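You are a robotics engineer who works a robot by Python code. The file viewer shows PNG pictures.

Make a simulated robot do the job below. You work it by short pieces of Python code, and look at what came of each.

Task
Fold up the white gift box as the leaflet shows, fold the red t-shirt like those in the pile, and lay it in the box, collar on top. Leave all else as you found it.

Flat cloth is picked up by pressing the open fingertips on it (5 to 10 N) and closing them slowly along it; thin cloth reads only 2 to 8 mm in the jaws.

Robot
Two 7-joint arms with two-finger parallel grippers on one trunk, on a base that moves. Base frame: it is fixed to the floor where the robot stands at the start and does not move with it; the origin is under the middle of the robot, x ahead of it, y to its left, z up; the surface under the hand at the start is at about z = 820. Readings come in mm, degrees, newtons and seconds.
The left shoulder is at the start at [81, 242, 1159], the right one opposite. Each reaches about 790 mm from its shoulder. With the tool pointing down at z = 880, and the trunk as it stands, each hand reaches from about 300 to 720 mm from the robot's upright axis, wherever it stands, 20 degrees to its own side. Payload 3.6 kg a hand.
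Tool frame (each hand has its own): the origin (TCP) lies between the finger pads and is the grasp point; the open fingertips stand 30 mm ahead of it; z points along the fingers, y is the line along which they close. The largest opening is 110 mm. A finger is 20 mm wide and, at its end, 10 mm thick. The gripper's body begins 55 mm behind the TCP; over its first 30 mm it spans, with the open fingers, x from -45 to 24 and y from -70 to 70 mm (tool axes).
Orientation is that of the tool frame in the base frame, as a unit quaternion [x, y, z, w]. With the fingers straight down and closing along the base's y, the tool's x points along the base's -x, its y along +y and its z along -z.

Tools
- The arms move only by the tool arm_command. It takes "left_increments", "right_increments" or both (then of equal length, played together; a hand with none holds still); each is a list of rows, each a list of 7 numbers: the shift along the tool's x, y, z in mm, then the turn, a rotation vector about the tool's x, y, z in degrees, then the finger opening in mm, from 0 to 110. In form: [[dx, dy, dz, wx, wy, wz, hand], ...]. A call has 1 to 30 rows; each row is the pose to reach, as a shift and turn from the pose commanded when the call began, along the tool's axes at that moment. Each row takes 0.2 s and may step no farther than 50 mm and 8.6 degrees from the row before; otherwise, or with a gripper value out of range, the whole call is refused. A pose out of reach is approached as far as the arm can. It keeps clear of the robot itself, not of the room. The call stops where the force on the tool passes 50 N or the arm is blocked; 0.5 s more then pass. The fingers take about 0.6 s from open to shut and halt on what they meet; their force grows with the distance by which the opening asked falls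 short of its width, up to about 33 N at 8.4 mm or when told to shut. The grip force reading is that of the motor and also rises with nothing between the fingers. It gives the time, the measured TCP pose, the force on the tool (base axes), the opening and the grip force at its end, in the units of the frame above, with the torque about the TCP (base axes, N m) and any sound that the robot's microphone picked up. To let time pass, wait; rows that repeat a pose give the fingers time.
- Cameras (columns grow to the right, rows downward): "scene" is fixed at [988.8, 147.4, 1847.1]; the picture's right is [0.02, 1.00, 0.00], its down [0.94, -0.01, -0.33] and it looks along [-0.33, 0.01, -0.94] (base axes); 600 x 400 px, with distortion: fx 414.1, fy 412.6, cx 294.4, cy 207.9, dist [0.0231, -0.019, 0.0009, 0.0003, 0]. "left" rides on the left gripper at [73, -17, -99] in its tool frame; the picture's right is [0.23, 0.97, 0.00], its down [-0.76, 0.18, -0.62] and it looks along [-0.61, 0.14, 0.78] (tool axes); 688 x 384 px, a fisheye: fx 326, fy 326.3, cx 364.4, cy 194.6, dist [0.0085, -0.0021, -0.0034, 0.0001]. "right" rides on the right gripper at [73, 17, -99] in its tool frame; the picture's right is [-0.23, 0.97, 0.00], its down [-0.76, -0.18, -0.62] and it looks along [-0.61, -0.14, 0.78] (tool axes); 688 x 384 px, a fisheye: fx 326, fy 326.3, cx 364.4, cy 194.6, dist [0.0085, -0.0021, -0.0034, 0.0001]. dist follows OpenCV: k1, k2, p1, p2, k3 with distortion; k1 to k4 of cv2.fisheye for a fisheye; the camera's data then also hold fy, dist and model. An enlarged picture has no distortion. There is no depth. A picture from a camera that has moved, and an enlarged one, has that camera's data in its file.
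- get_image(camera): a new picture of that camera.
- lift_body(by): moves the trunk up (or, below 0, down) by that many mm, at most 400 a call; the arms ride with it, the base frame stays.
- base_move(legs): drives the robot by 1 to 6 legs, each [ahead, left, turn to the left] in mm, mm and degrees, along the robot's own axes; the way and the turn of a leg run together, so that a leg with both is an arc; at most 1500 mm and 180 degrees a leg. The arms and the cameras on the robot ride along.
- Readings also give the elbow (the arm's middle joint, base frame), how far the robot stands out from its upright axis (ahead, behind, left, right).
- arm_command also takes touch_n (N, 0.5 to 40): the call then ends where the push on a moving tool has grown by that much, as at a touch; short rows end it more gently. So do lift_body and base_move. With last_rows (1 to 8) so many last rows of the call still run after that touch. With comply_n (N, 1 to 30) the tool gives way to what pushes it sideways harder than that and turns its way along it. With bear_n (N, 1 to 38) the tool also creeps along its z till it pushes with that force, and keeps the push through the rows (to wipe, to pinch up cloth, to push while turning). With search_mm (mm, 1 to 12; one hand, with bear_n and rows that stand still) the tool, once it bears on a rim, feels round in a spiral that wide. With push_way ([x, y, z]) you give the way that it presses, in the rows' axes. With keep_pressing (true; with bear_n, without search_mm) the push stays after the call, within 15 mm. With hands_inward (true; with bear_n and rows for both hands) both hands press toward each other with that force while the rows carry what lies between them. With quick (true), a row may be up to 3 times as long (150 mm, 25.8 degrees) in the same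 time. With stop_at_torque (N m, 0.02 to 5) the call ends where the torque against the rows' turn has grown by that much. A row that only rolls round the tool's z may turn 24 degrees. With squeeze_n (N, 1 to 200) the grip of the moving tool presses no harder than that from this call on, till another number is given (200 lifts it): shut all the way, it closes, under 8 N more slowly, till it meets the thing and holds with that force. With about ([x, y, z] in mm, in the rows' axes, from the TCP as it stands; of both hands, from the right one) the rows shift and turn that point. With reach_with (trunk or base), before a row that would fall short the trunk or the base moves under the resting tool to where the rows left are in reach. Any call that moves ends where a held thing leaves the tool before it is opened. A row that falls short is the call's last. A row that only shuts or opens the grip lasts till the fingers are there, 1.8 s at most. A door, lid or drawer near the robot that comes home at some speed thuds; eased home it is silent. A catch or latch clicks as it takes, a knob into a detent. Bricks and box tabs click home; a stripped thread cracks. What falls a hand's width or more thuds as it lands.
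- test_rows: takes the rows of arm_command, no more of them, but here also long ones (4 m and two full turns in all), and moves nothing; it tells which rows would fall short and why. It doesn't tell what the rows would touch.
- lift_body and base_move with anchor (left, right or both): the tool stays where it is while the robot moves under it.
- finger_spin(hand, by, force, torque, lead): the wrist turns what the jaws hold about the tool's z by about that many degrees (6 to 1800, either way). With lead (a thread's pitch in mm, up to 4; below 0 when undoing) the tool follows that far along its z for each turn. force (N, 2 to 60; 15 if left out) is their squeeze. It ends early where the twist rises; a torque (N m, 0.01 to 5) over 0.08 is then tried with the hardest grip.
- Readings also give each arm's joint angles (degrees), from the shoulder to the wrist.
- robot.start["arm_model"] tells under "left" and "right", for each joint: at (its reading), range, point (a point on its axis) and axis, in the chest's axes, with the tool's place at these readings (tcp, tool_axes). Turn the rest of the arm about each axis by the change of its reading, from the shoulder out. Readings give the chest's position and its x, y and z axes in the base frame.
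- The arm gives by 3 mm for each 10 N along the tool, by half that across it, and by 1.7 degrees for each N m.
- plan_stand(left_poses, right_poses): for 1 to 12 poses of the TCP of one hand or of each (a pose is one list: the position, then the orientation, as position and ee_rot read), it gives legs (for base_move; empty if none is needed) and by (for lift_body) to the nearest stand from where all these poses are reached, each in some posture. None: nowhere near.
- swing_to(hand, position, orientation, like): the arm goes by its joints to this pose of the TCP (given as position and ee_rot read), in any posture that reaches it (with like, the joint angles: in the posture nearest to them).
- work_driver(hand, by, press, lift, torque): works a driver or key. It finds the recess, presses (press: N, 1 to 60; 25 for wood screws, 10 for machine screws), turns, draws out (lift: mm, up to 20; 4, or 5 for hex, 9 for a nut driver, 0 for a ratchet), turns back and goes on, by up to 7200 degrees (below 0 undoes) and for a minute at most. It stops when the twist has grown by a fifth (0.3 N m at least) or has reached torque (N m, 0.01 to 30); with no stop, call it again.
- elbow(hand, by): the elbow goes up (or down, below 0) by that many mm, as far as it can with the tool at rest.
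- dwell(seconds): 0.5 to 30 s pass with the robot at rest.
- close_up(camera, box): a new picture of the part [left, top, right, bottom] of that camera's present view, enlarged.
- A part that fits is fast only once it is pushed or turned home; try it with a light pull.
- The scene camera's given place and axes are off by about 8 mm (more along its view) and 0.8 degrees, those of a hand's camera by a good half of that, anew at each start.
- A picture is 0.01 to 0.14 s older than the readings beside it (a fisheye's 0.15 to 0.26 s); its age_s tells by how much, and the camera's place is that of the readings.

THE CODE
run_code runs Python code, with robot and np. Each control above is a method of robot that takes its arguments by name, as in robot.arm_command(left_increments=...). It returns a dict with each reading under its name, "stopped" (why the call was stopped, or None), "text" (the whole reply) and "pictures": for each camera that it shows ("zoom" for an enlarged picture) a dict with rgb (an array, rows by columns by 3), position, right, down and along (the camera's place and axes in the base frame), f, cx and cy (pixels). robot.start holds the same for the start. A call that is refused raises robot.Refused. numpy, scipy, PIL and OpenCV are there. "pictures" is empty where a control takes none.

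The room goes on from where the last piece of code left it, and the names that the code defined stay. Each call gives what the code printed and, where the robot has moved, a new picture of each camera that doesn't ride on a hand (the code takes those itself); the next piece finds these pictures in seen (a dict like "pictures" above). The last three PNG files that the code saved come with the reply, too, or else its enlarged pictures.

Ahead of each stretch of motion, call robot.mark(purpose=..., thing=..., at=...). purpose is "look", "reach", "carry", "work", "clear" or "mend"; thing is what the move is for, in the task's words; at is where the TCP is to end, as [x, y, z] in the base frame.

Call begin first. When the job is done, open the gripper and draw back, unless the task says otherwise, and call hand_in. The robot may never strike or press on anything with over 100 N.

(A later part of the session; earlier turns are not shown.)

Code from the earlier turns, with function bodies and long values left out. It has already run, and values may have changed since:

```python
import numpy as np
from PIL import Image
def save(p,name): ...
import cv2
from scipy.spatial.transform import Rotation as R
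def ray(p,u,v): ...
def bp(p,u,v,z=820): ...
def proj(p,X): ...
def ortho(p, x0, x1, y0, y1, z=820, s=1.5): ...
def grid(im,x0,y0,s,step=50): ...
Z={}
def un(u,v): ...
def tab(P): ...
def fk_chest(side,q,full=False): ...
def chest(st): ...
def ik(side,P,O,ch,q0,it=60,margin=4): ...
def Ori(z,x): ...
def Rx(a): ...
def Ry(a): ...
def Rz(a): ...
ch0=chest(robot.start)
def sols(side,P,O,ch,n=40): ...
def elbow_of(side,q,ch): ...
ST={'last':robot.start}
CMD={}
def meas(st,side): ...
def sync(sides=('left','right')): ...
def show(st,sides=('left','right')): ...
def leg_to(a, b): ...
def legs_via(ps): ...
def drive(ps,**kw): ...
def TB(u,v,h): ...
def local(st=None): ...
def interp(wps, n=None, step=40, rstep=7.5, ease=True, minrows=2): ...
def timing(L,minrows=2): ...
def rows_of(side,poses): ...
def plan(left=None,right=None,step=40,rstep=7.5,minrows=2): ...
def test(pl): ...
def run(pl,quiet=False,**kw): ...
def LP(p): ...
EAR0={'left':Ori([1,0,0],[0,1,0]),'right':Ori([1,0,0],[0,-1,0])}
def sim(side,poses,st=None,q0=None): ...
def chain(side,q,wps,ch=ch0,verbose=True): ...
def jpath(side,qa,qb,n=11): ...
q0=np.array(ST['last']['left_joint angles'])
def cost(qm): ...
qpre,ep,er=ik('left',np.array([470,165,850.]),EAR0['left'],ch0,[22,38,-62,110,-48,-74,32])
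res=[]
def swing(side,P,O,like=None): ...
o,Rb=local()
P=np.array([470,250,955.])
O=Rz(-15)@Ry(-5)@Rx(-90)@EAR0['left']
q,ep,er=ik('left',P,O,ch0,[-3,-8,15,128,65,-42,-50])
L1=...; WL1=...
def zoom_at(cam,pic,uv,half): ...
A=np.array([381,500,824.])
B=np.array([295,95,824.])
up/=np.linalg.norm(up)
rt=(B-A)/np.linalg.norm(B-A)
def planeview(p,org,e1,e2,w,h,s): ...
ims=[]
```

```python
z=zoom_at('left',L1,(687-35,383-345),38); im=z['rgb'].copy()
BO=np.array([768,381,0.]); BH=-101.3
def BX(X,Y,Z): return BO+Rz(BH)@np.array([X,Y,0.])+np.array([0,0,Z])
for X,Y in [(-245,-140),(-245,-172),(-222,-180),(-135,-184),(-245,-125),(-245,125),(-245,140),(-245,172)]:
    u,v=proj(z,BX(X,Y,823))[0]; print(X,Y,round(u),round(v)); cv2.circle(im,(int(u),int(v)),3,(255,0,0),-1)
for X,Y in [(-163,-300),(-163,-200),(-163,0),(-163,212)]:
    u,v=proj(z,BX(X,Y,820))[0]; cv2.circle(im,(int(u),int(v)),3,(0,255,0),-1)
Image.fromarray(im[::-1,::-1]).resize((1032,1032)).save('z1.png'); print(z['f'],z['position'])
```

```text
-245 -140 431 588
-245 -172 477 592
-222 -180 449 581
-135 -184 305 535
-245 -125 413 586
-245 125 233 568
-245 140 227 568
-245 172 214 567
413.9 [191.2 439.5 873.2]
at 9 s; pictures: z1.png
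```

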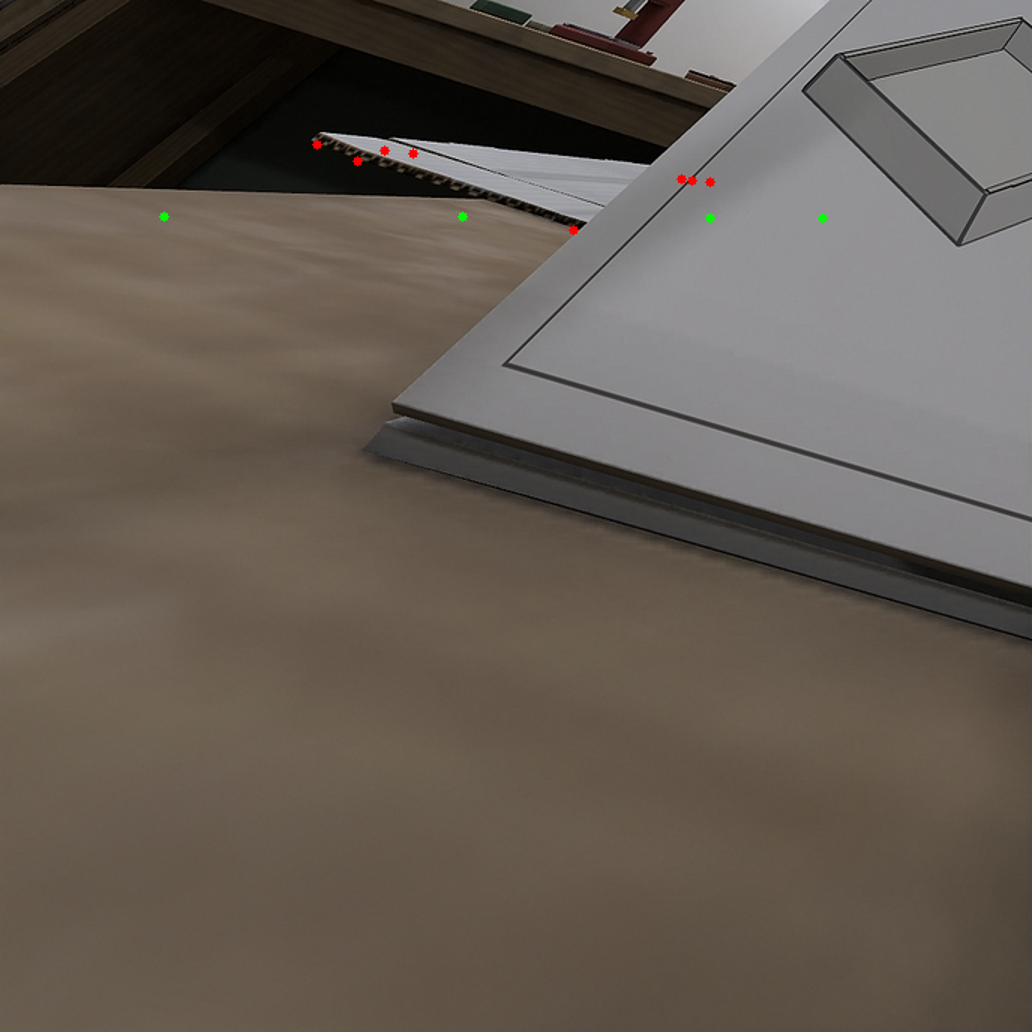

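```python
fin=BX(-710,0,0)
ps=[TB(-460,-60,-27),TB(-335,300,-60),TB(-40,445,-92),TB(300,450,-101.3),(fin[0],fin[1],-101.3)]
# clearance check of hands against the leaflet along the way
st=ST['last']; o,Rb=local(); hl={s:Rb.T@(np.array(st[s+'_position'])-o) for s in ('left','right')}; el=Rb.T@(np.array(st['left_elbow'])-o); print(el,st['stands out'])
a=np.array(st['robot x, y, heading'],float)
for lg in legs_via(ps):
    for k in range(20):
        a[2]+=lg[2]/40; a[:2]+=Rz(a[2])[:2,:2]@np.array(lg[:2])/20; a[2]+=lg[2]/40
        if k%5==4: print(tab(a),round(a[2]),[tab(a[:2]+(Rz(a[2])@h)[:2]) for h in (hl['left'],hl['right'],el)])
```

```text
[ 119.17893079  518.61160077 1017.9       ] [533.0, 319.0, 593.0, 435.0]
[-467. -379.] -16 [array([  19., -160.]), array([   2., -519.]), array([-314.,  131.])]
[-471. -273.] -20 [array([ 27., -86.]), array([ -13., -443.]), array([-286.,  226.])]
[-469. -166.] -23 [array([ 41., -13.]), array([ -23., -366.]), array([-252.,  320.])]
[-460.  -60.] -27 [array([59., 60.]), array([ -28., -289.]), array([-211.,  410.])]
[-449.   36.] -35 [array([82., 80.]), array([ -54., -253.]), array([-135.,  466.])]
[-424.  129.] -44 [array([108.,  96.]), array([ -75., -213.]), array([-51., 509.])]
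[-386.  218.] -52 [array([136., 109.]), array([ -89., -171.]), array([ 37., 541.])]
[-335.  300.] -60 [array([165., 118.]), array([ -97., -127.]), array([130., 559.])]
[-270.  351.] -68 [array([200., 101.]), array([ -94., -105.]), array([227., 543.])]
[-198.  393.] -76 [array([233.,  80.]), array([-87., -83.]), array([321., 514.])]
[-121.  425.] -84 [array([262.,  55.]), array([-77., -62.]), array([409., 472.])]
[-40. 445.] -92 [array([288.,  25.]), array([-65., -43.]), array([491., 418.])]
[ 45. 452.] -94 [array([355.,  19.]), array([  0., -35.]), array([575., 403.])]
[130. 455.] -97 [array([423.,  10.]), array([ 65., -30.]), array([657., 385.])]
[215. 454.] -99 [array([489.,  -2.]), array([131., -28.]), array([739., 363.])]
[300. 450.] -101 [array([556., -17.]), array([197., -28.]), array([820., 338.])]
[347. 474.] -101 [array([603.,   7.]), array([244.,  -4.]), array([867., 362.])]
[394. 498.] -101 [array([650.,  31.]), array([291.,  21.]), array([915., 386.])]
[442. 522.] -101 [array([697.,  55.]), array([338.,  45.]), array([962., 410.])]
[489. 547.] -101 [array([744.,  79.]), array([385.,  69.]), array([1009.,  434.])]
at 9 s; pictures: none, as the robot has not moved
```

```python
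robot.mark(purpose='reach',thing='white gift box',at=BX(-240,250,954).round().tolist())
st=drive(ps); print(st['stands out'])
```

```text
[[-60.2, 421.7, -15.0], [-82.3, 377.6, -33.0], [-0.7, 333.0, -32.0], [27.1, 339.4, -9.3], [-93.87802776329954, 189.95914778488122, 0.0]]
t 20.4 stopped: None | base [911.6, 1072.2, -101.5]
  left [1064.9, 559.5, 954.6] F [-0.7, -0.6, -0.5] T [0.01, 0.02, 0.01] w 110.0 g 0.0 q [16, 67, -49, 130, -51, -53, 127]
  right [711.0, 624.6, 1018.9] F [0.6, -0.1, 0.7] T [0.03, -0.01, 0.03] w 110.0 g 0.0 q [123, 28, -110, 104, -99, 93, -138]
[533.0, 297.0, 592.0, 435.0]
at 20 s; pictures: scene
```

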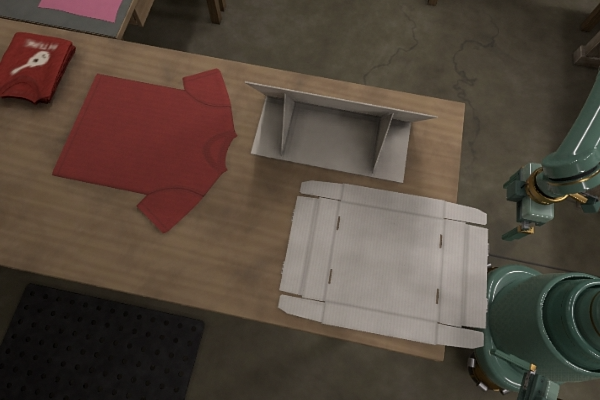

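```python
def snap(cam):
    r=robot.get_image(camera=cam); p=r['pictures'][cam]; p['pose']=meas(ST['last'],cam) if cam!='scene' else None; p['cam']=cam; return p
def zoomP(cam,pic,P,half):
    z=zoom_at(cam,pic,proj(pic,P)[0],half); z['pose']=pic['pose']; z['cam']=cam; return z
R1=snap('right'); save(R1,'r.png')
WR1=robot.close_up(camera='right',box=[0,0,688,384])['pictures']['zoom']; save(WR1,'z1.png')
S2=seen['scene']
z=robot.close_up(camera='scene',box=[480,170,580,250])['pictures']['zoom']; ZH1=z; ZH1['rpose']=meas(ST['last'],'right'); im=z['rgb'].copy()
P,O=meas(ST['last'],'right')
for x in (-10,10):
    for y in (-65,-55,55,65):
        u,v=proj(z,P+O@np.array([x,y,30]))[0]; cv2.circle(im,(int(round(u)),int(round(v))),2,(255,0,0),-1)
Image.fromarray(im).resize((1200,792)).save('z2.png')
```

```text
at 20 s; pictures: r.png, z1.png, z2.png
```

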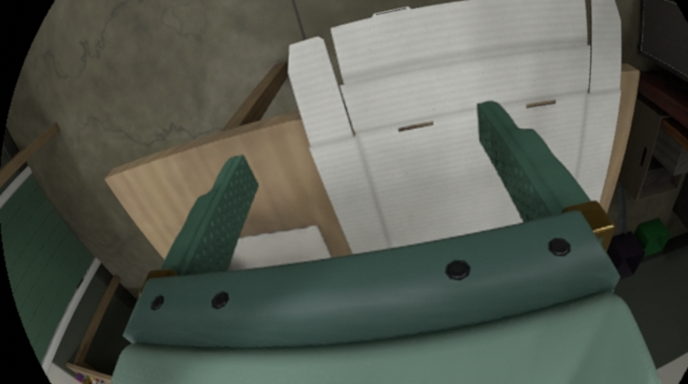

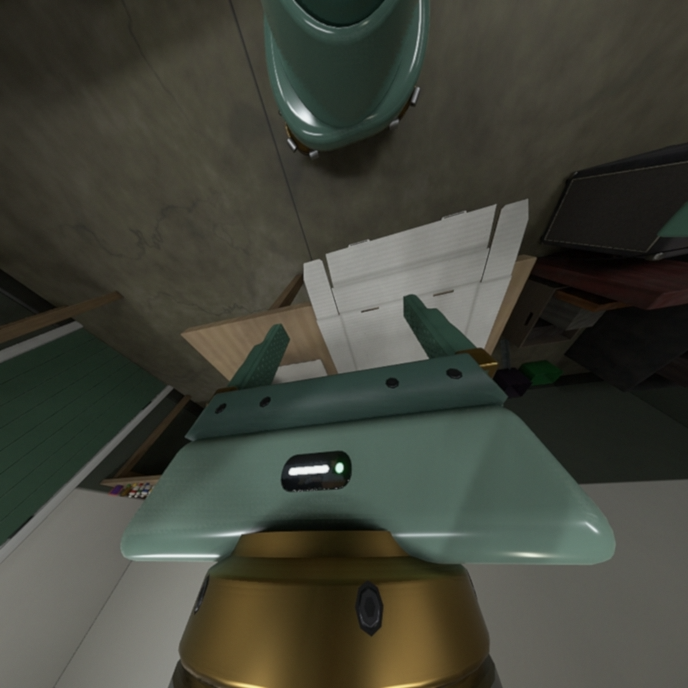

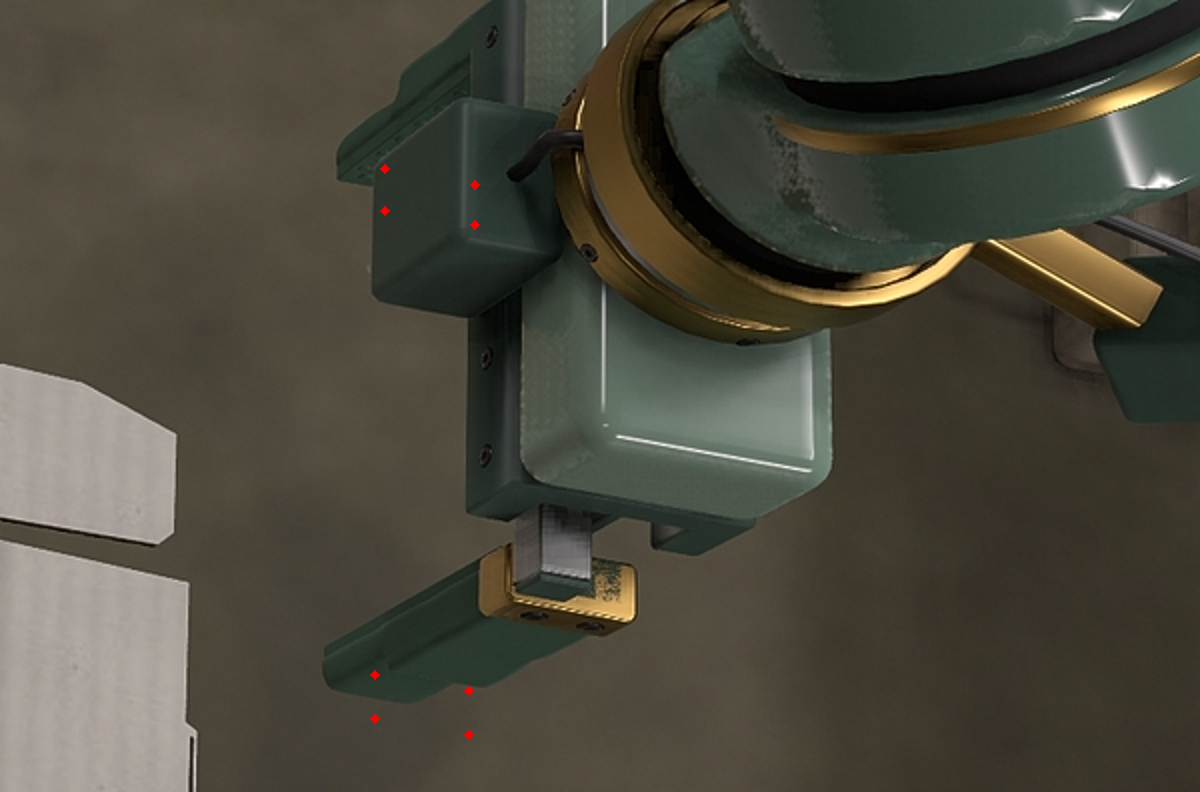

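```python
CAL=[]
for X,Y in [(-200,-150),(-190,-50),(-190,70),(-200,150),(-60,-150),(-60,120)]:
    CAL.append(zoomP('right',R1,BX(X,Y,823),60))
def montage(ims,cols=3,size=400):
    ims=[np.array(Image.fromarray(i).resize((size,int(size*i.shape[0]/i.shape[1])))) for i in ims]
    while len(ims)%cols: ims.append(np.zeros_like(ims[0]))
    return Image.fromarray(np.vstack([np.hstack(ims[i:i+cols]) for i in range(0,len(ims),cols)]))
montage([c['rgb'] for c in CAL]).save('z1.png'); print([c['f'] for c in CAL])
# fingers in both hand cameras (open 110)
FZ={}
for cam in ('left','right'):
    pic=snap(cam); P,O=pic['pose']
    FZ[cam]=[zoomP(cam,pic,P+O@np.array([0,y,25]),30) for y in (-58,58)]
ims=[]
for cam in FZ:
    for z in FZ[cam]:
        im=np.clip(z['rgb']*1.5,0,255).astype(np.uint8); P,O=z['pose']
        for x in (-10,10):
            for y in (-65,-55,55,65):
                u,v=proj(z,P+O@np.array([x,y,30]))[0]; cv2.circle(im,(int(round(u)),int(round(v))),3,(255,0,0),-1)
        ims.append(im)
montage(ims,2,600).save('z2.png')
st=ST['last']; ch=chest(st); RB=Rz(BH)
def BL(P): return RB.T@(np.array(P)-BO)
P=BX(-270,-165,930); O=RB@EAR0['right']
q,ep,er=ik('right',P,O,ch,[22,38,-62,125,-48,-74,32]); print(q.round(),ep)
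q0=np.array(st['right_joint angles'])
for s in np.linspace(0,1,11):
    p,oo=fk_chest('right',q0+(q-q0)*s); p=ch[1]@p+ch[0]; oo=ch[1]@oo; print(BL(p+30*oo[:,2]).round())
pl=plan(left=[(BX(-270,165,930),RB@EAR0['left'],40)]); test(pl)
```

```text
[1605.8, 1520.2, 1040.5, 696.5, 1820.3, 1114.3]
[ 18.  44. -60. 134. -36. -82.  16.] 0.0023171313991782877
[-228. -104.  990.]
[-255.  -37.  952.]
[-284.   25.  942.]
[-306.   74.  954.]
[-311.  102.  981.]
[-298.  105. 1008.]
[-273.   84. 1025.]
[-244.   41. 1023.]
[-224.  -20. 1003.]
[-221.  -90.  968.]
[-240. -165.  930.]
14 rows: every row is in reach
at 20 s; pictures: scene, z1.png, z2.png
```

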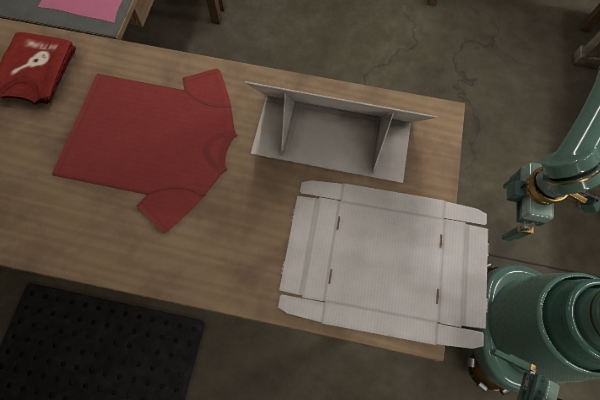

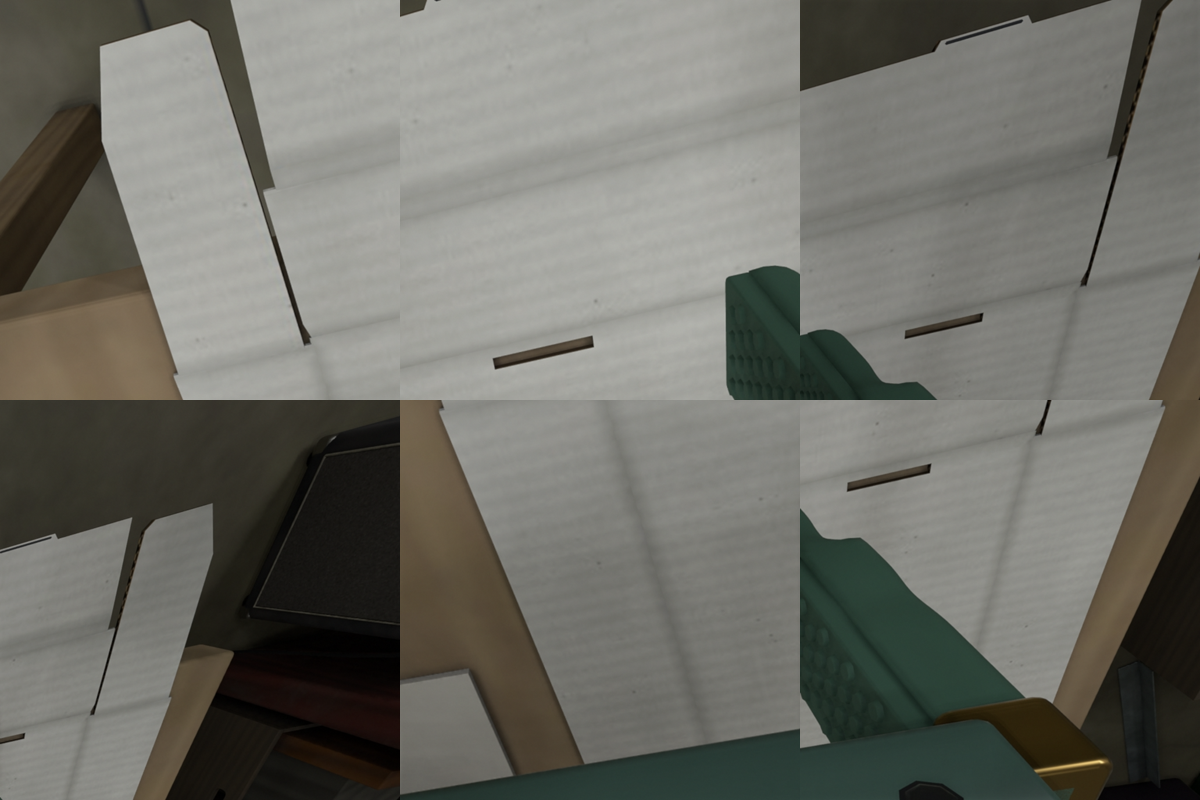

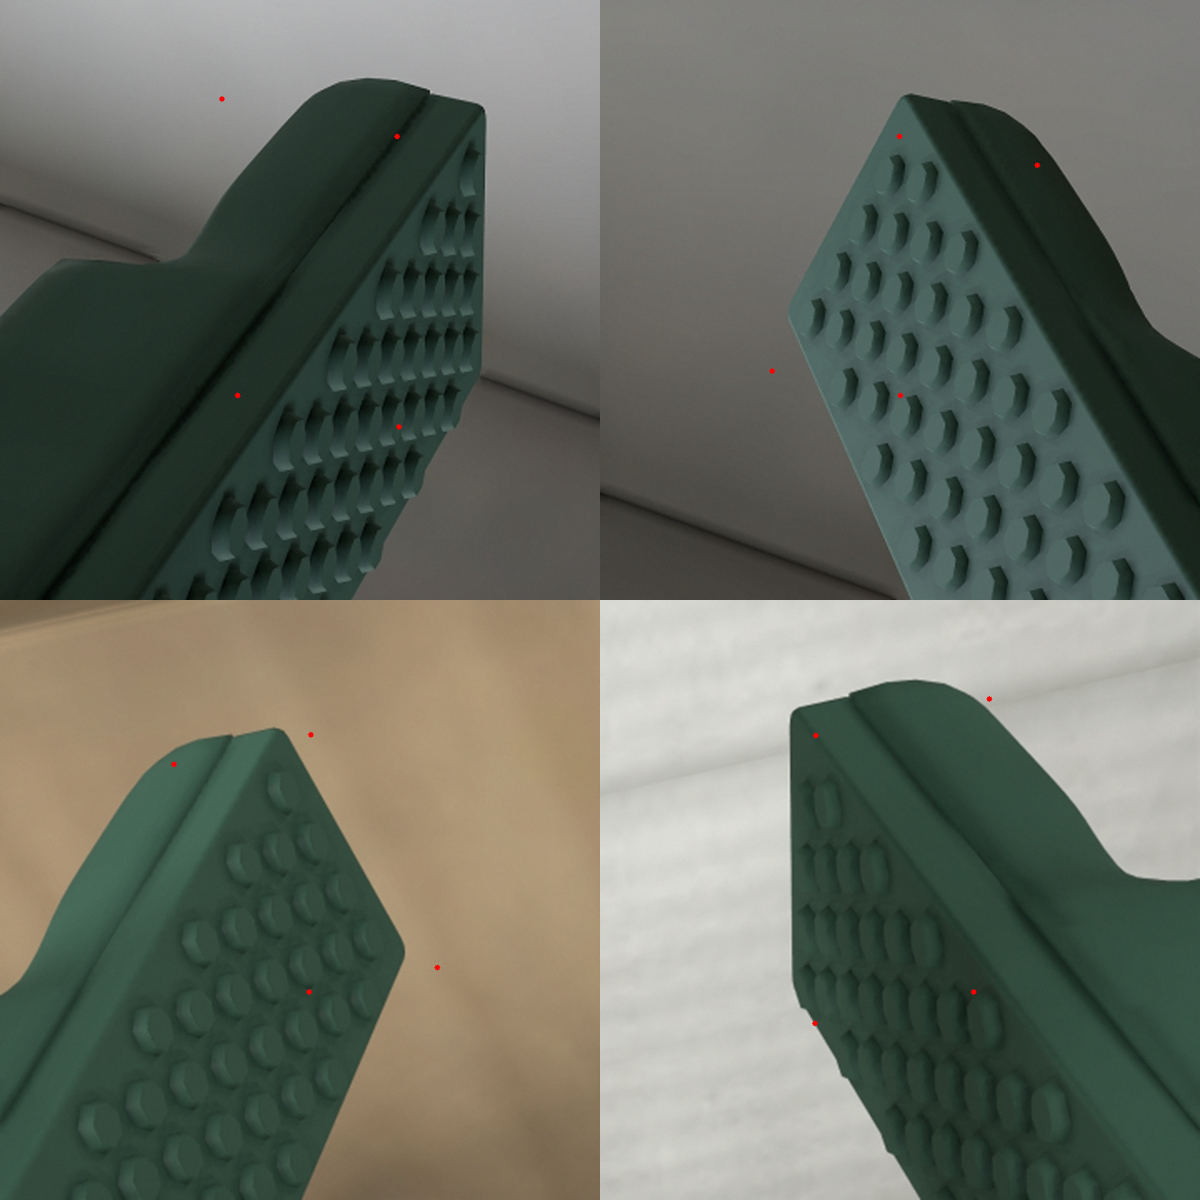

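```python
robot.mark(purpose='reach',thing='white gift box (ears)',at=BX(-265,-165,920).round().tolist())
P=BX(-265,-165,920); O=RB@EAR0['right']
q,ep,er=ik('right',P,O,ch,[22,38,-62,125,-48,-74,32])
try:
    swing('right',P,O,q)
except robot.Refused as e: print(e)
```

```text
t 24.2 stopped: None | base [911.3, 1072.1, -101.5]
  right [658.2, 672.4, 919.5] F [-0.9, -0.1, 0.1] T [0.02, -0.01, 0.0] w 110.0 g 0.2 q [19, 44, -62, 132, -36, -82, 19]
at 24 s; pictures: scene
```

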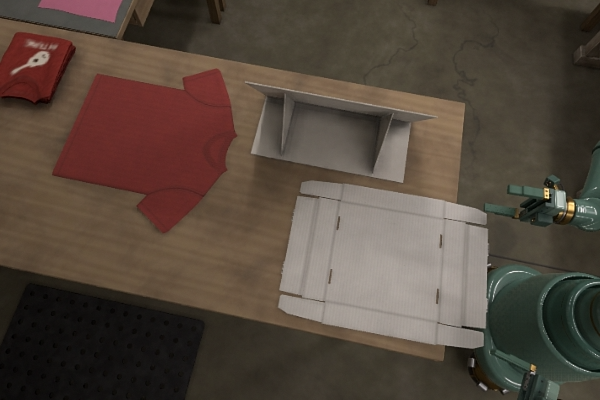

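```python
robot.mark(purpose='reach',thing='white gift box (ears)',at=BX(-265,165,920).round().tolist())
pl=plan(left=[(BX(-265,165,920),RB@EAR0['left'],40)]); st=run(pl)
L2=snap('left'); R2=snap('right')
for cam,pic in (('left',L2),('right',R2)):
    sg=1 if cam=='left' else -1
    for X,Y in [(-200,150),(-140,120),(-120,40),(130,150),(150,40),(200,-60)]:
        CAL.append(zoomP(cam,pic,BX(X,sg*Y,823),50))
montage([c['rgb'] for c in CAL[6:]],4,340).save('z1.png')
Image.fromarray(np.hstack([np.rot90(L2['rgb'],-1),np.rot90(R2['rgb'],1)])).save('l.png')
```

```text
t 27.6 stopped: None | base [911.3, 1072.1, -101.5]
  left [981.8, 607.6, 919.8] F [-0.5, 0.1, -0.2] T [0.0, -0.04, 0.0] w 40.0 g 0.0 q [29, 44, -73, 131, -31, -93, 24]
  >> left joints allow a turn about the tool's z of: [280.0, -220.0]
at 28 s; pictures: scene, z1.png, l.png
```

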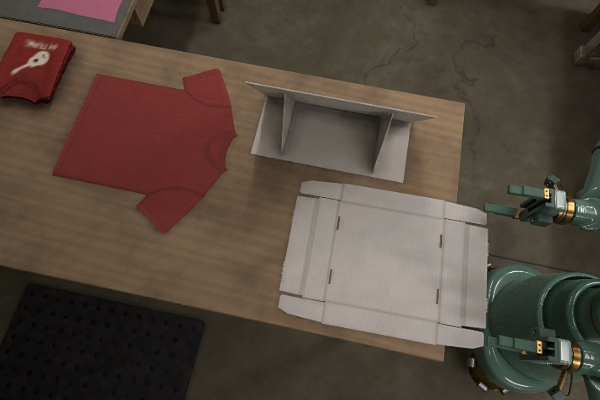

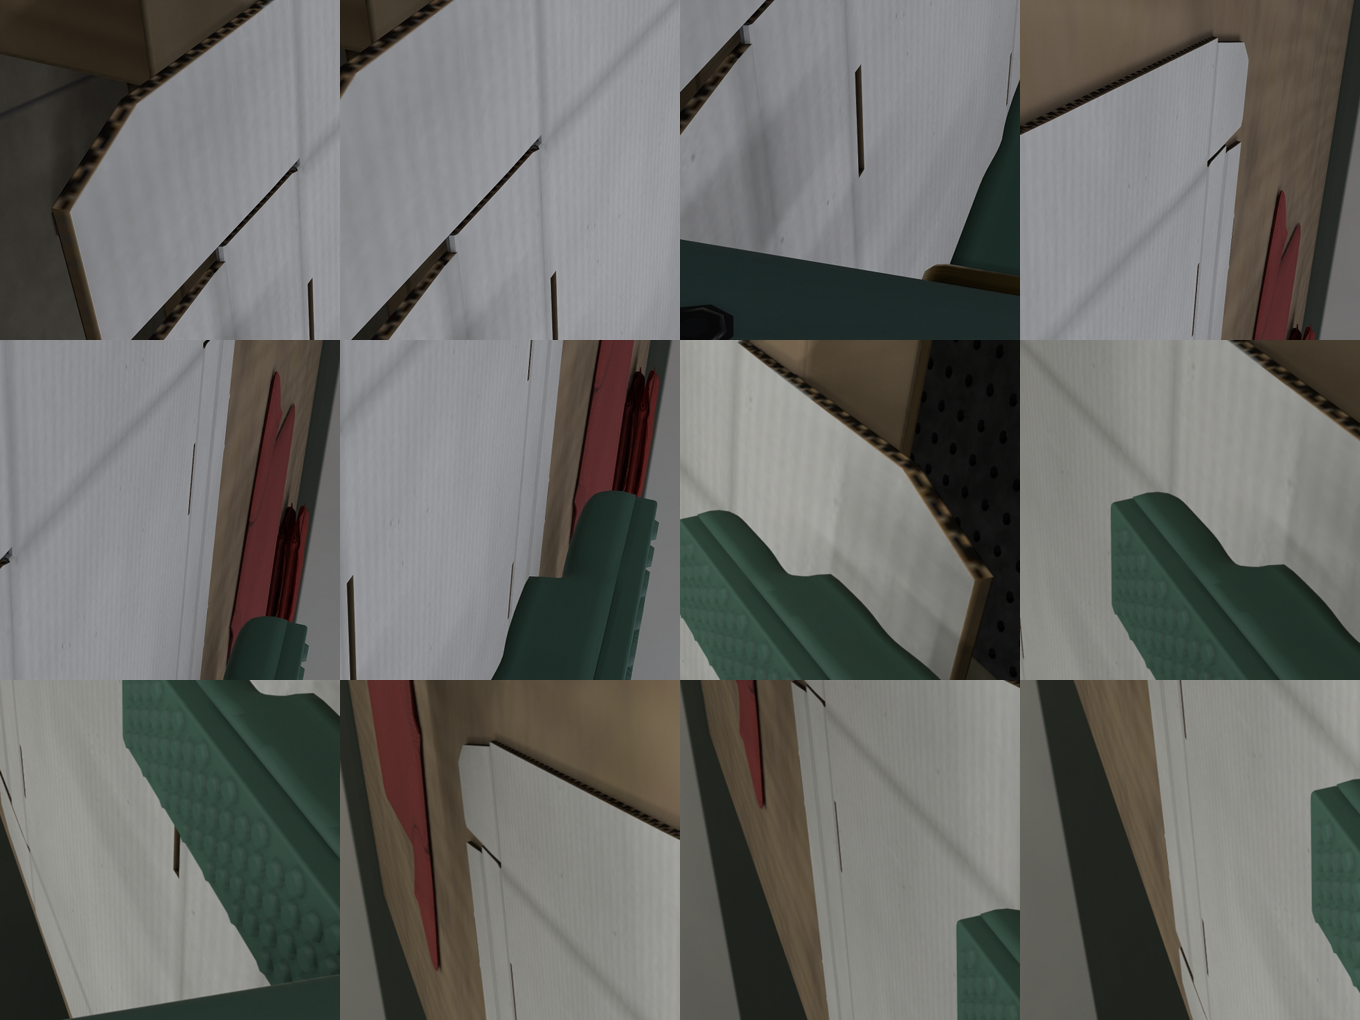

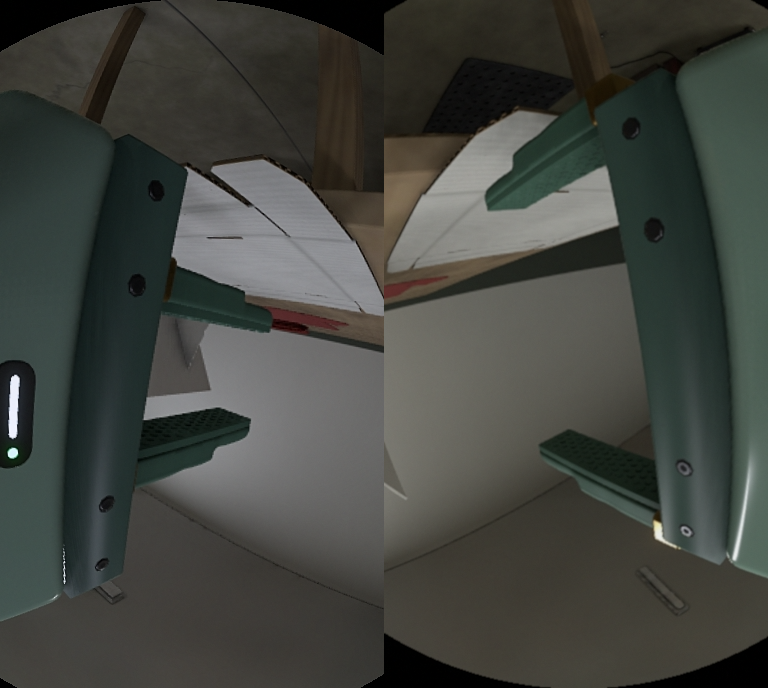

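```python
from scipy.optimize import least_squares
for k in Z: Z[k]['cam']='scene'; Z[k]['pose']=None
OBS=[]
def add(p,d,off=(0,0),sc=1.):
    for k,(u,v) in d.items(): OBS.append((p,k,np.array([(u-off[0]+.5)*sc-.5,(v-off[1]+.5)*sc-.5])))
add(Z['b'],dict(NR_e1=(447,100),NR_e2=(497,129),NR_e3=(496,183),NR_e4=(487,190),NR_w=(273,56),NR_f=(504,210),NR_s=(384,175),NR_so=(253,240.5),NR_si=(248.5,315.5)))
add(Z['d'],dict(NL_f=(518,219),NL_s=(387,211),NL_e4=(499,237),NL_e3=(508,249),NL_e2=(506,314),NL_e1=(447,327),NL_w=(251,309),NL_si=(262,4.5),NL_so=(257.5,85.5)))
add(Z['a'],dict(FR_e1=(200,46),FR_e2=(146,55),FR_e3=(137,106),FR_e4=(143,116),FR_w=(372,61),FR_f=(124,130),FR_s=(241,137),FR_so=(350.5,242),FR_si=(340,314.5)))
add(Z['c'],dict(FL_f=(80,153),FL_s=(202,192),FL_e4=(94,176),FL_e3=(84,184),FL_e2=(73,245),FL_e1=(122,279),FL_w=(308,333),FL_si=(361,39.5),FL_so=(349,118.5)))
s=1.72
add(CAL[0],dict(NR_e1=(102,141),NR_e2=(100,46),NR_e3=(191,20),NR_e4=(207,29),NR_w=(174,375),NR_s=(264,190)),(0,0),s)
add(CAL[1],dict(NR_so=(494.5,363.5),NR_si=(593,341.5)),(400,0),s)
add(CAL[2],dict(NL_si=(905.5,334),NL_so=(982.5,317.5),NL_s=(1117,156)),(800,0),s)
add(CAL[3],dict(NL_f=(132,518),NL_e3=(155,519),NL_e2=(212,504),NL_e1=(213,553),NL_w=(171,698)),(0,400),s)
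s=688/340
add(CAL[6],dict(NL_e1=(136,102),NL_e2=(69,210),NL_s=(220,247),NL_so=(310.5,280)),(0,0),s)
add(CAL[8],dict(NL_so=(858,67),NL_si=(862,175)),(680,0),s)
add(CAL[9],dict(FL_w=(1217,38),FL_e1=(1243,43),FL_e2=(1249,60),FL_so=(1198,264),FL_si=(1193,335)),(1020,0),s)
add(CAL[12],dict(NR_e1=(903,466),NR_e2=(976,577)),(680,340),s)
add(CAL[15],dict(FR_w=(492,742),FR_e1=(465,745),FR_e2=(459,760)),(340,680),s)
add(CAL[16],dict(FR_so=(835,801),FR_si=(842,871)),(680,680),s)
s=688/600
FOBS=[(FZ['left'][0],(10,-55),(487,106)),(FZ['left'][0],(-10,-55),(482,375)),(FZ['left'][1],(10,55),(306,92)),(FZ['left'][1],(-10,55),(187,315)),
      (FZ['right'][0],(10,-55),(281,127)),(FZ['right'][0],(-10,-55),(406,352)),(FZ['right'][1],(10,55),(190,110)),(FZ['right'][1],(-10,55),(193,385))]
COR={c:np.zeros(6) for c in ('left','right','scene')}
def fix(p,cor=None):
    c=(cor or COR)[p['cam']]; O=p['pose'][1] if p['cam']!='scene' else np.eye(3)
    dR=R.from_rotvec(O@np.radians(c[3:])).as_matrix(); q=dict(p)
    q['position']=np.array(p['position'])+O@c[:3]
    for k in ('right','down','along'): q[k]=dR@np.array(p[k])
    return q
names=sorted({k for _,k,_ in OBS})
x0=[]
for n in names:
    p,k,uv=next(o for o in OBS if o[1]==n); x0+=list(bp(p,*uv,823)[:2])
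def unpack(x): return {c:x[6*i:6*i+6] for i,c in enumerate(('left','right','scene'))},x[18],x[19:22],{n:np.r_[x[22+2*i:24+2*i],x[18]] for i,n in enumerate(names)}
EXTRA=[]
def resid(x):
    cor,z,fg,pts=unpack(x); r=[]; cache={}
    for p,k,uv in OBS:
        if id(p) not in cache: cache[id(p)]=fix(p,cor)
        q=cache[id(p)]; d=np.linalg.norm(pts[k]-q['position'])
        r+=list((proj(q,pts[k])[0]-uv)/q['f']*d/(0.6 if p['cam']=='scene' else 0.5+d/600))
    for p,(fx,fy),uv in FOBS:
        P,O=p['pose']; X=P+O@np.array([np.sign(fx)*(10+fg[0]),np.sign(fy)*(55+fg[1]),30+fg[2]]); q=fix(p,cor)
        r+=list((proj(q,X)[0]-np.array(uv)*s)/q['f']*150/0.25)
    for p,(P,O,w),(fx,fy),uv in EXTRA:
        X=P+O@np.array([np.sign(fx)*(10+fg[0]),np.sign(fy)*(w/2+fg[1]),30+fg[2]]); q=fix(p,cor)
        r+=list((proj(q,X)[0]-np.array(uv))/q['f']*np.linalg.norm(X-q['position'])/1.0)
    r+=list(fg/0.7)
    for c in cor: r+=list(cor[c]/(np.array([8,8,12,.8,.8,.8]) if c=='scene' else np.array([4,4,4,.5,.5,.5])))
    return np.array(r)
sol=least_squares(resid,np.r_[np.zeros(18),823,0,0,0,x0],loss='soft_l1')
cor,zt,fg,PTS=unpack(sol.x); print({k:v.round(2) for k,v in cor.items()},zt,fg,np.sqrt(np.mean(sol.fun**2)))
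cov=np.linalg.inv(sol.jac.T@sol.jac); print('sd z',np.sqrt(cov[18,18]),np.sqrt(np.diag(cov)[22:26]))
for (p,k,uv),r in zip(OBS,sol.fun[:2*len(OBS)].reshape(-1,2)):
    if np.abs(r).max()>1.5: print(p['cam'],k,r.round(1))
print(sol.fun[2*len(OBS):2*len(OBS)+16].round(1))
c=np.mean([PTS[n] for n in names],0); d=np.mean([PTS[n] for n in names if n[0]=='F'],0)-np.mean([PTS[n] for n in names if n[0]=='N'],0)
d2=np.mean([PTS[n] for n in names if n[1]=='L'],0)-np.mean([PTS[n] for n in names if n[1]=='R'],0)
print(c,np.degrees(np.arctan2(d[1],d[0])),np.degrees(np.arctan2(d2[1],d2[0]))-90)
h=np.degrees(np.arctan2(d[1],d[0]))
for n in names: print(n,(Rz(h).T@(PTS[n]-c))[:2].round(1))
```

```text
{'left': array([ 0.94, -2.54, -9.14,  0.26, -0.04,  0.15]), 'right': array([-1.15,  1.18, -1.55, -0.3 , -0.05,  0.24]), 'scene': array([ 4.42,  3.2 , -5.33,  0.57, -0.15,  0.27])} 822.6693497685743 [-0.29828755  0.54573042 -0.14815496] 0.4046563222862198
sd z 0.37463553368740676 [1.42540753 1.47634952 1.47973697 1.55320761]
[-0.4  0.1 -0.3  0.1  0.2  0.2  0.3 -0.5  0.  -0.8  0.1 -0.6 -0.3  0.2
 -0.4  1.4]
[774.77437417 392.82505981 822.66934977] -100.90778117960357 -100.8304496527085
FL_e1 [219.3 175.8]
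FL_e2 [243.5 165.5]
FL_e3 [243.7 138.3]
FL_e4 [240. 134.]
FL_f [248.1 125.1]
FL_s [191.1 132.2]
FL_si [131.4  51.4]
FL_so [131.3  88. ]
FL_w [134.8 183.9]
FR_e1 [ 219.1 -175.5]
FR_e2 [ 244.5 -166.1]
FR_e3 [ 244.1 -138.6]
FR_e4 [ 240.3 -134. ]
FR_f [ 248.2 -125.1]
FR_s [ 191.5 -131.9]
FR_si [131.  -51.6]
FR_so [131.3 -88.3]
FR_w [ 134.3 -183.2]
NL_e1 [-219.4  176.1]
NL_e2 [-244.2  165.9]
NL_e3 [-244.4  138.3]
NL_e4 [-240.4  134.1]
NL_f [-248.2  125.1]
NL_s [-191.7  132. ]
NL_si [-131.5   51.4]
NL_so [-131.5   88. ]
NL_w [-135.1  183.6]
NR_e1 [-218.7 -176. ]
NR_e2 [-243.3 -165.7]
NR_e3 [-243.6 -138.1]
NR_e4 [-239.8 -134. ]
NR_f [-247.8 -125.1]
NR_s [-190.9 -132.3]
NR_si [-131.2  -51.5]
NR_so [-131.   -88.3]
NR_w [-134.7 -183.5]
at 28 s; pictures: none, as the robot has not moved
```

```python
COR.update({k:v.copy() for k,v in cor.items()})
BO=np.array([774.8,392.8,0.]); BH=-100.87; RB=Rz(BH)
def boxview(p,X0,X1,Y0,Y1,z=822.7,s=4,step=10,gain=1.0):
    # up = +X (ahead), left = +Y
    q=fix(p); im=planeview(q,BX(X1,Y1,z),-RB[:,1],-RB[:,0],Y1-Y0,X1-X0,s); im=np.clip(im*gain,0,255).astype(np.uint8); ov=im.copy()
    if step:
        for X in np.arange(np.ceil(X0/step)*step,X1,step):
            v=int(round((X1-X)*s)); cv2.line(ov,(0,v),(im.shape[1],v),(0,200,255),1); cv2.putText(im,str(int(X)),(0,v-1),0,0.35,(255,0,0),1); cv2.putText(ov,str(int(X)),(0,v-1),0,0.35,(255,0,0),1)
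        for Y in np.arange(np.ceil(Y0/step)*step,Y1,step):
            u=int(round((Y1-Y)*s)); cv2.line(ov,(u,0),(u,im.shape[0]),(0,200,255),1); cv2.putText(im,str(int(Y)),(u+1,10),0,0.35,(255,0,0),1); cv2.putText(ov,str(int(Y)),(u+1,10),0,0.35,(255,0,0),1)
    return cv2.addWeighted(im,0.8,ov,0.2,0)
Image.fromarray(np.hstack([boxview(Z['d'],-260,-90,60,220,s=4.5),boxview(CAL[0],-260,-90,-210,-90,s=4.5)])).save('z1.png')
im=boxview(Z['d'],-245,-110,95,120,s=4,step=0).mean((1,2)); Xs=-110-np.arange(len(im))/4
from scipy.ndimage import gaussian_filter1d as gf
from scipy.signal import find_peaks
print('X creases',Xs[find_peaks(-gf(im,2),prominence=2)[0]])
im=boxview(Z['d'],-120,-60,110,160,s=4,step=0).mean((0,2)); Ys=160-np.arange(len(im))/4; print('Y crease',Ys[find_peaks(-gf(im,2),prominence=2)[0]])
im=boxview(Z['d'],-160,-110,145,175,s=4,step=0).mean((1,2)); Xs=-110-np.arange(len(im))/4; print('ear crease',Xs[find_peaks(-gf(im,2),prominence=2)[0]])
```

```text
X creases [-117.25 -124.75 -138.25 -153.   -160.75 -168.75 -176.   -191.25 -197.25
 -209.   -216.75 -224.25 -232.25 -239.75]
Y crease [130.75]
ear crease [-118.25 -125.5  -134.75 -144.25 -152.25]
at 28 s; pictures: z1.png
```

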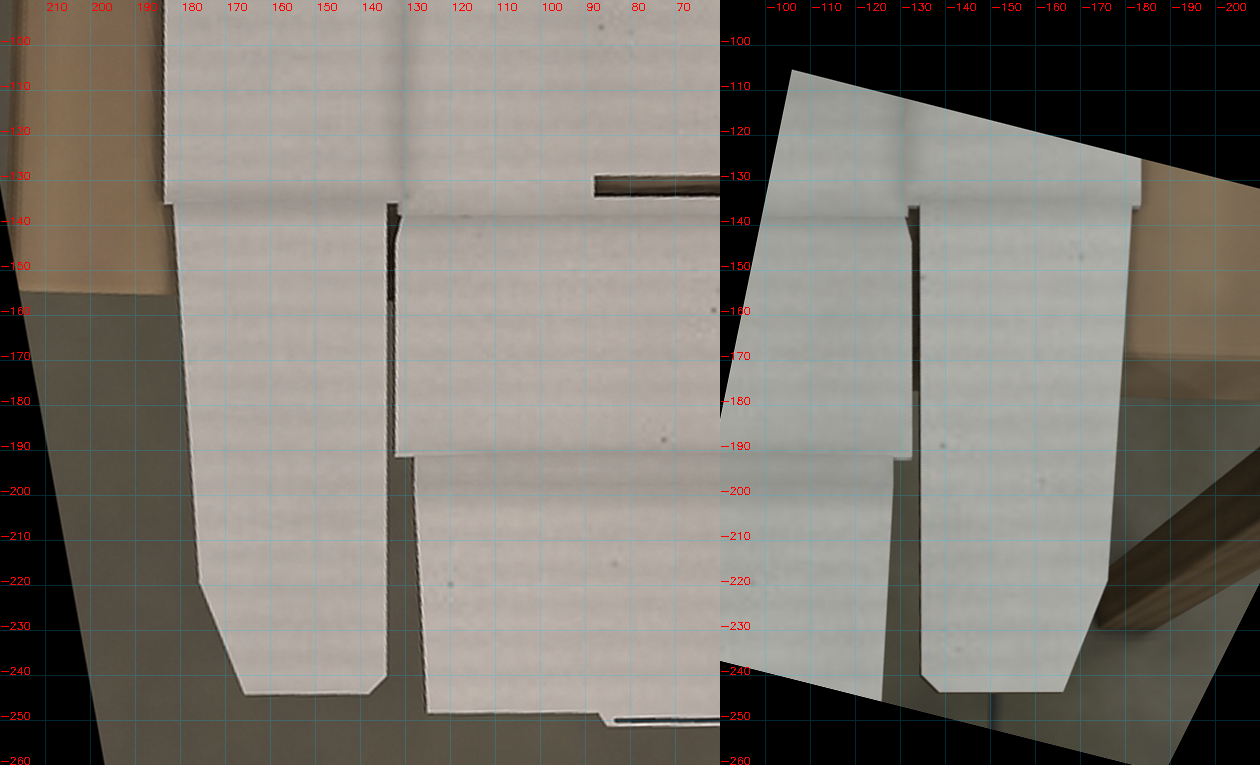

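```python
ZH=821.3
SG={'left':1,'right':-1}
def earpose(side,ang,X=-225,r=27):
    sg=SG[side]; a=np.radians(ang)
    return BX(X,sg*(131+r*np.cos(a)),ZH+r*np.sin(a)),RB@Rx(sg*ang)@EAR0[side]
wp={}
for s in SG:
    sg=SG[s]; O=RB@EAR0[s]
    wp[s]=[(BX(-288,sg*161,885),O,50),(BX(-292,sg*158,835),O,26),(BX(-280,sg*158,ZH),O,24),(BX(-225,sg*158,ZH),O,24)]
pl=plan(left=wp['left'],right=wp['right'],step=22); test(pl)
robot.mark(purpose='reach',thing='white gift box (ears)',at=BX(-225,158,ZH).round().tolist())
st=run(pl)
Image.fromarray(np.hstack([np.rot90(snap('left')['rgb'],1),np.rot90(snap('right')['rgb'],-1)])).save('l.png')
```

```text
9 rows: every row is in reach
t 30.5 stopped: None | base [911.3, 1072.1, -101.5]
  left [973.1, 584.1, 820.1] F [-0.4, -0.3, 0.4] T [0.04, 0.02, -0.01] w 24.1 g 0.0 q [28, 38, -76, 109, -42, -86, 38]
  right [661.4, 643.5, 822.0] F [-0.8, 1.1, -0.8] T [-0.04, 0.02, -0.02] w 23.5 g 0.1 q [20, 37, -65, 109, -50, -75, 33]
  >> left joints allow a turn about the tool's z of: [280.0, -160.0]
  >> right joints allow a turn about the tool's z of: [160.0, -280.0]
at 31 s; pictures: scene, l.png
```

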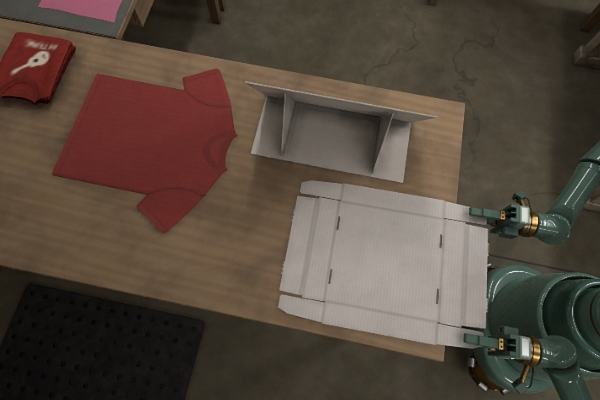

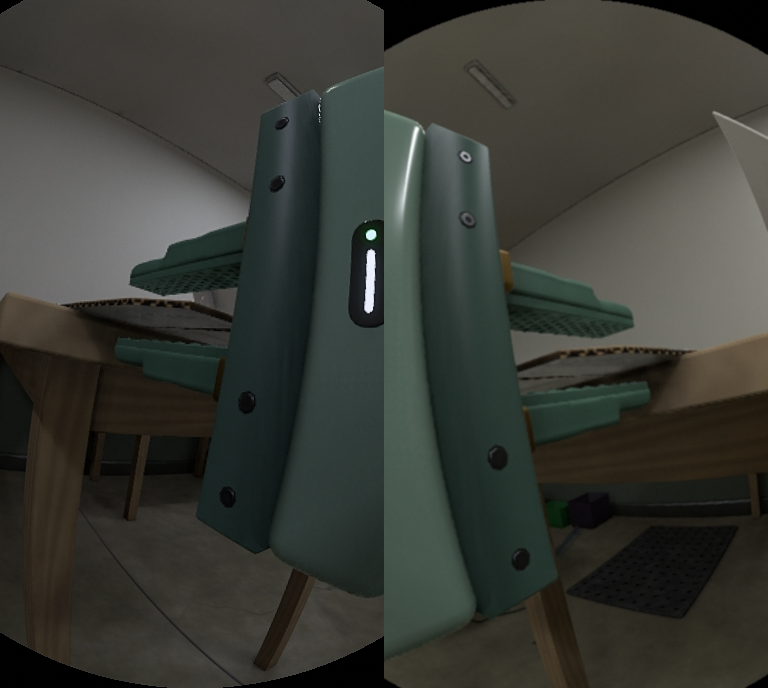

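```python
def rep(sides=('left','right')):
    st=ST['last']
    for s in sides:
        P,O=meas(st,s); e=np.degrees(R.from_matrix(RB.T@O@CMD[s][1].T@RB).as_rotvec())
        print('  ',s,'box',BL(P).round(1),'cmd',BL(CMD[s][0]).round(1),'rot err',e.round(1),'F',(RB.T@np.array(st[s+'_contact_force'])).round(1),'T',(RB.T@np.array(st[s+'_wrist_torque'])).round(3))
rep()
def hold(sides,n,w=None):
    return {s:[(CMD[s][0],CMD[s][1],CMD[s][2] if w is None else w)]*n for s in sides}
robot.mark(purpose='work',thing='white gift box (side walls)',at=BX(-225,131,ZH+27).round().tolist())
st=run(hold(SG,3,0)); rep()
```

```text
left box [-225.3  158.7  820.1] cmd [-225.   158.   821.3] rot err [-0.   0.2 -0. ] F [ 0.4 -0.3  0.4] T [-0.027  0.036 -0.01 ]
   right box [-224.8 -158.6  822. ] cmd [-225.  -158.   821.3] rot err [-0.2 -0.4 -0.1] F [-0.9 -1.  -0.8] T [-0.012 -0.043 -0.02 ]
t 31.5 stopped: None | base [911.3, 1072.1, -101.5]
  left [971.8, 584.0, 821.1] F [-0.6, 0.0, 0.2] T [-0.06, 0.03, 0.0] w 2.4 g 32.9 q [29, 38, -76, 109, -42, -86, 38]
  right [661.5, 643.3, 822.3] F [1.4, 0.8, 0.1] T [0.06, 0.0, 0.0] w 2.0 g 32.7 q [21, 37, -66, 109, -49, -76, 33]
  >> left joints allow a turn about the tool's z of: [280.0, -160.0]
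  >> right joints allow a turn about the tool's z of: [160.0, -280.0]
   left box [-224.9  157.4  821.1] cmd [-225.   158.   821.3] rot err [-0.1  0.2 -0.1] F [ 0.1 -0.6  0.2] T [-0.018 -0.065  0.   ]
   right box [-224.6 -158.5  822.3] cmd [-225.  -158.   821.3] rot err [-0.1 -0.3 -0. ] F [-1.   1.2  0.1] T [-0.011  0.059  0.   ]
at 32 s; pictures: scene
```

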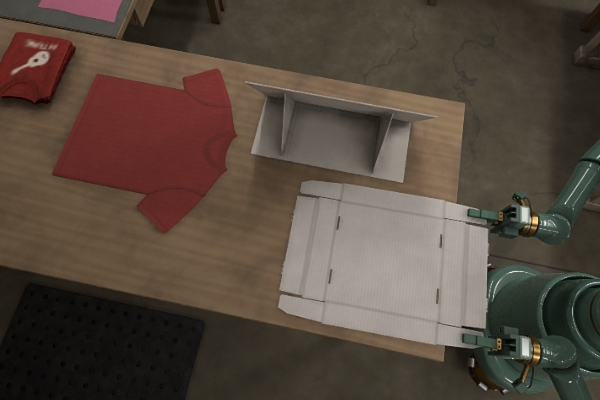

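```python
def wallroll(a0,a1,step=6,still=3):
    n=int(np.ceil(abs(a1-a0)/step)); A=list(np.linspace(a0,a1,n+1)[1:])+[a1]*still
    return {s:[(*earpose(s,a),0) for a in A] for s in SG}
def hingeT(ang):
    st=ST['last']
    for s in SG:
        P,O=meas(st,s); r=BL(P)-np.array([BL(P)[0],SG[s]*131,ZH]); T=RB.T@np.array(st[s+'_wrist_torque'])+np.cross(r/1000,RB.T@np.array(st[s+'_contact_force']))
        print('  hinge torque',s,round(-SG[s]*T[0],3))
pl=wallroll(0,90); test(pl)
st=run(pl,touch_n=25); rep(); hingeT(90)
Image.fromarray(np.vstack([snap('left')['rgb'],snap('right')['rgb']])).save('l.png')
```

```text
18 rows: every row is in reach
t 35.7 stopped: None | base [911.3, 1072.1, -101.5]
  left [945.9, 588.1, 849.4] F [0.4, -0.5, -0.8] T [-0.01, 0.2, 0.03] w 2.4 g 33.1 q [45, 35, -94, 112, -25, -105, -44]
  right [688.2, 639.6, 850.7] F [-0.5, 0.4, 3.3] T [-0.05, -0.19, -0.09] w 2.4 g 33.2 q [35, 37, -82, 113, -34, -92, -53]
  >> left joints allow a turn about the tool's z of: [200.0, -270.0]
  >> right joints allow a turn about the tool's z of: [270.0, -190.0]
   left box [-224.1  131.2  849.4] cmd [-225.   131.   848.3] rot err [-0.2 -0.1  0.2] F [ 0.4  0.5 -0.8] T [-0.195 -0.048  0.03 ]
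   right box [-226.  -131.6  850.7] cmd [-225.  -131.   848.3] rot err [ 0.1 -0.3 -0.5] F [-0.3 -0.6  3.3] T [ 0.196 -0.013 -0.09 ]
  hinge torque left 0.208
  hinge torque right 0.211
at 36 s; pictures: scene, l.png
```

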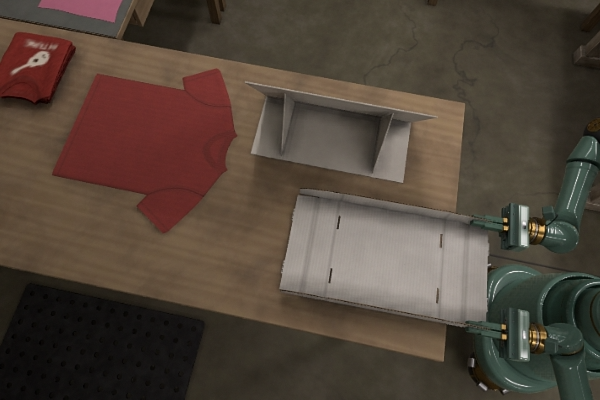

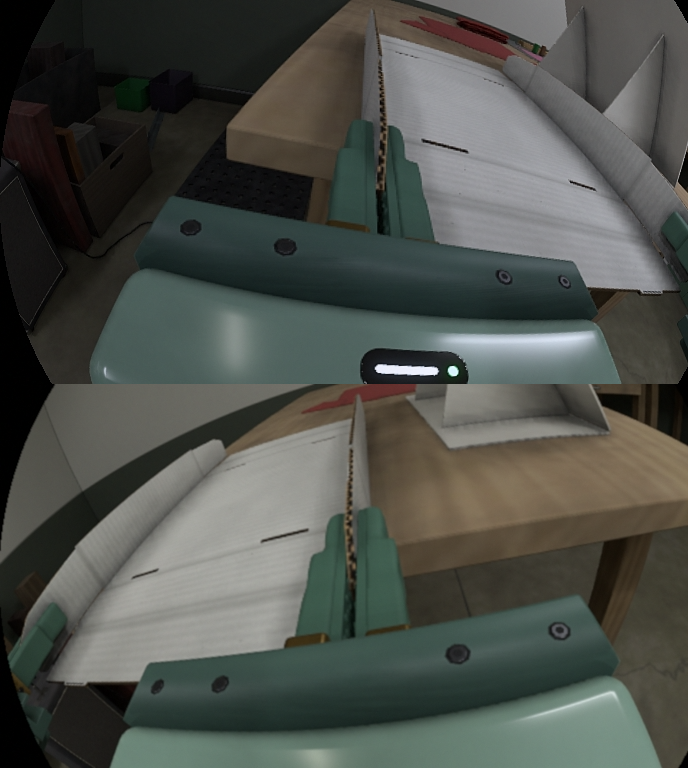

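```python
ZH=822.0
st=run(wallroll(90,118),touch_n=20,quiet=True); print(st['stopped']); rep(); hingeT(118)
im1=snap('left')['rgb']
if not st['stopped']:
    st=run(wallroll(118,100),touch_n=20,quiet=True); print(st['stopped']); rep(); hingeT(100)
Image.fromarray(np.vstack([im1,snap('left')['rgb']])).save('l.png')
```

```text
None
   left box [-224.3  118.6  845.1] cmd [-225.   118.3  845.8] rot err [-0.4 -0.3  0.4] F [-1.1  0.7 -1.1] T [-0.215 -0.102  0.02 ]
   right box [-225.  -119.9  847.6] cmd [-225.  -118.3  845.8] rot err [ 0.4 -0.  -0.2] F [1.4 1.  3.6] T [ 0.257  0.039 -0.15 ]
  hinge torque left 0.217
  hinge torque right 0.272
None
   left box [-223.3  127.   848.4] cmd [-225.   126.3  848.6] rot err [ 0.  -0.1 -0.2] F [ 0.4  0.1 -0.5] T [-0.132 -0.107 -0.04 ]
   right box [-225.2 -127.3  850.7] cmd [-225.  -126.3  848.6] rot err [ 0.1 -0.1 -0.1] F [-0.4  0.3  2.6] T [ 0.084 -0.014 -0.02 ]
  hinge torque left 0.132
  hinge torque right 0.084
at 39 s; pictures: scene, l.png
```

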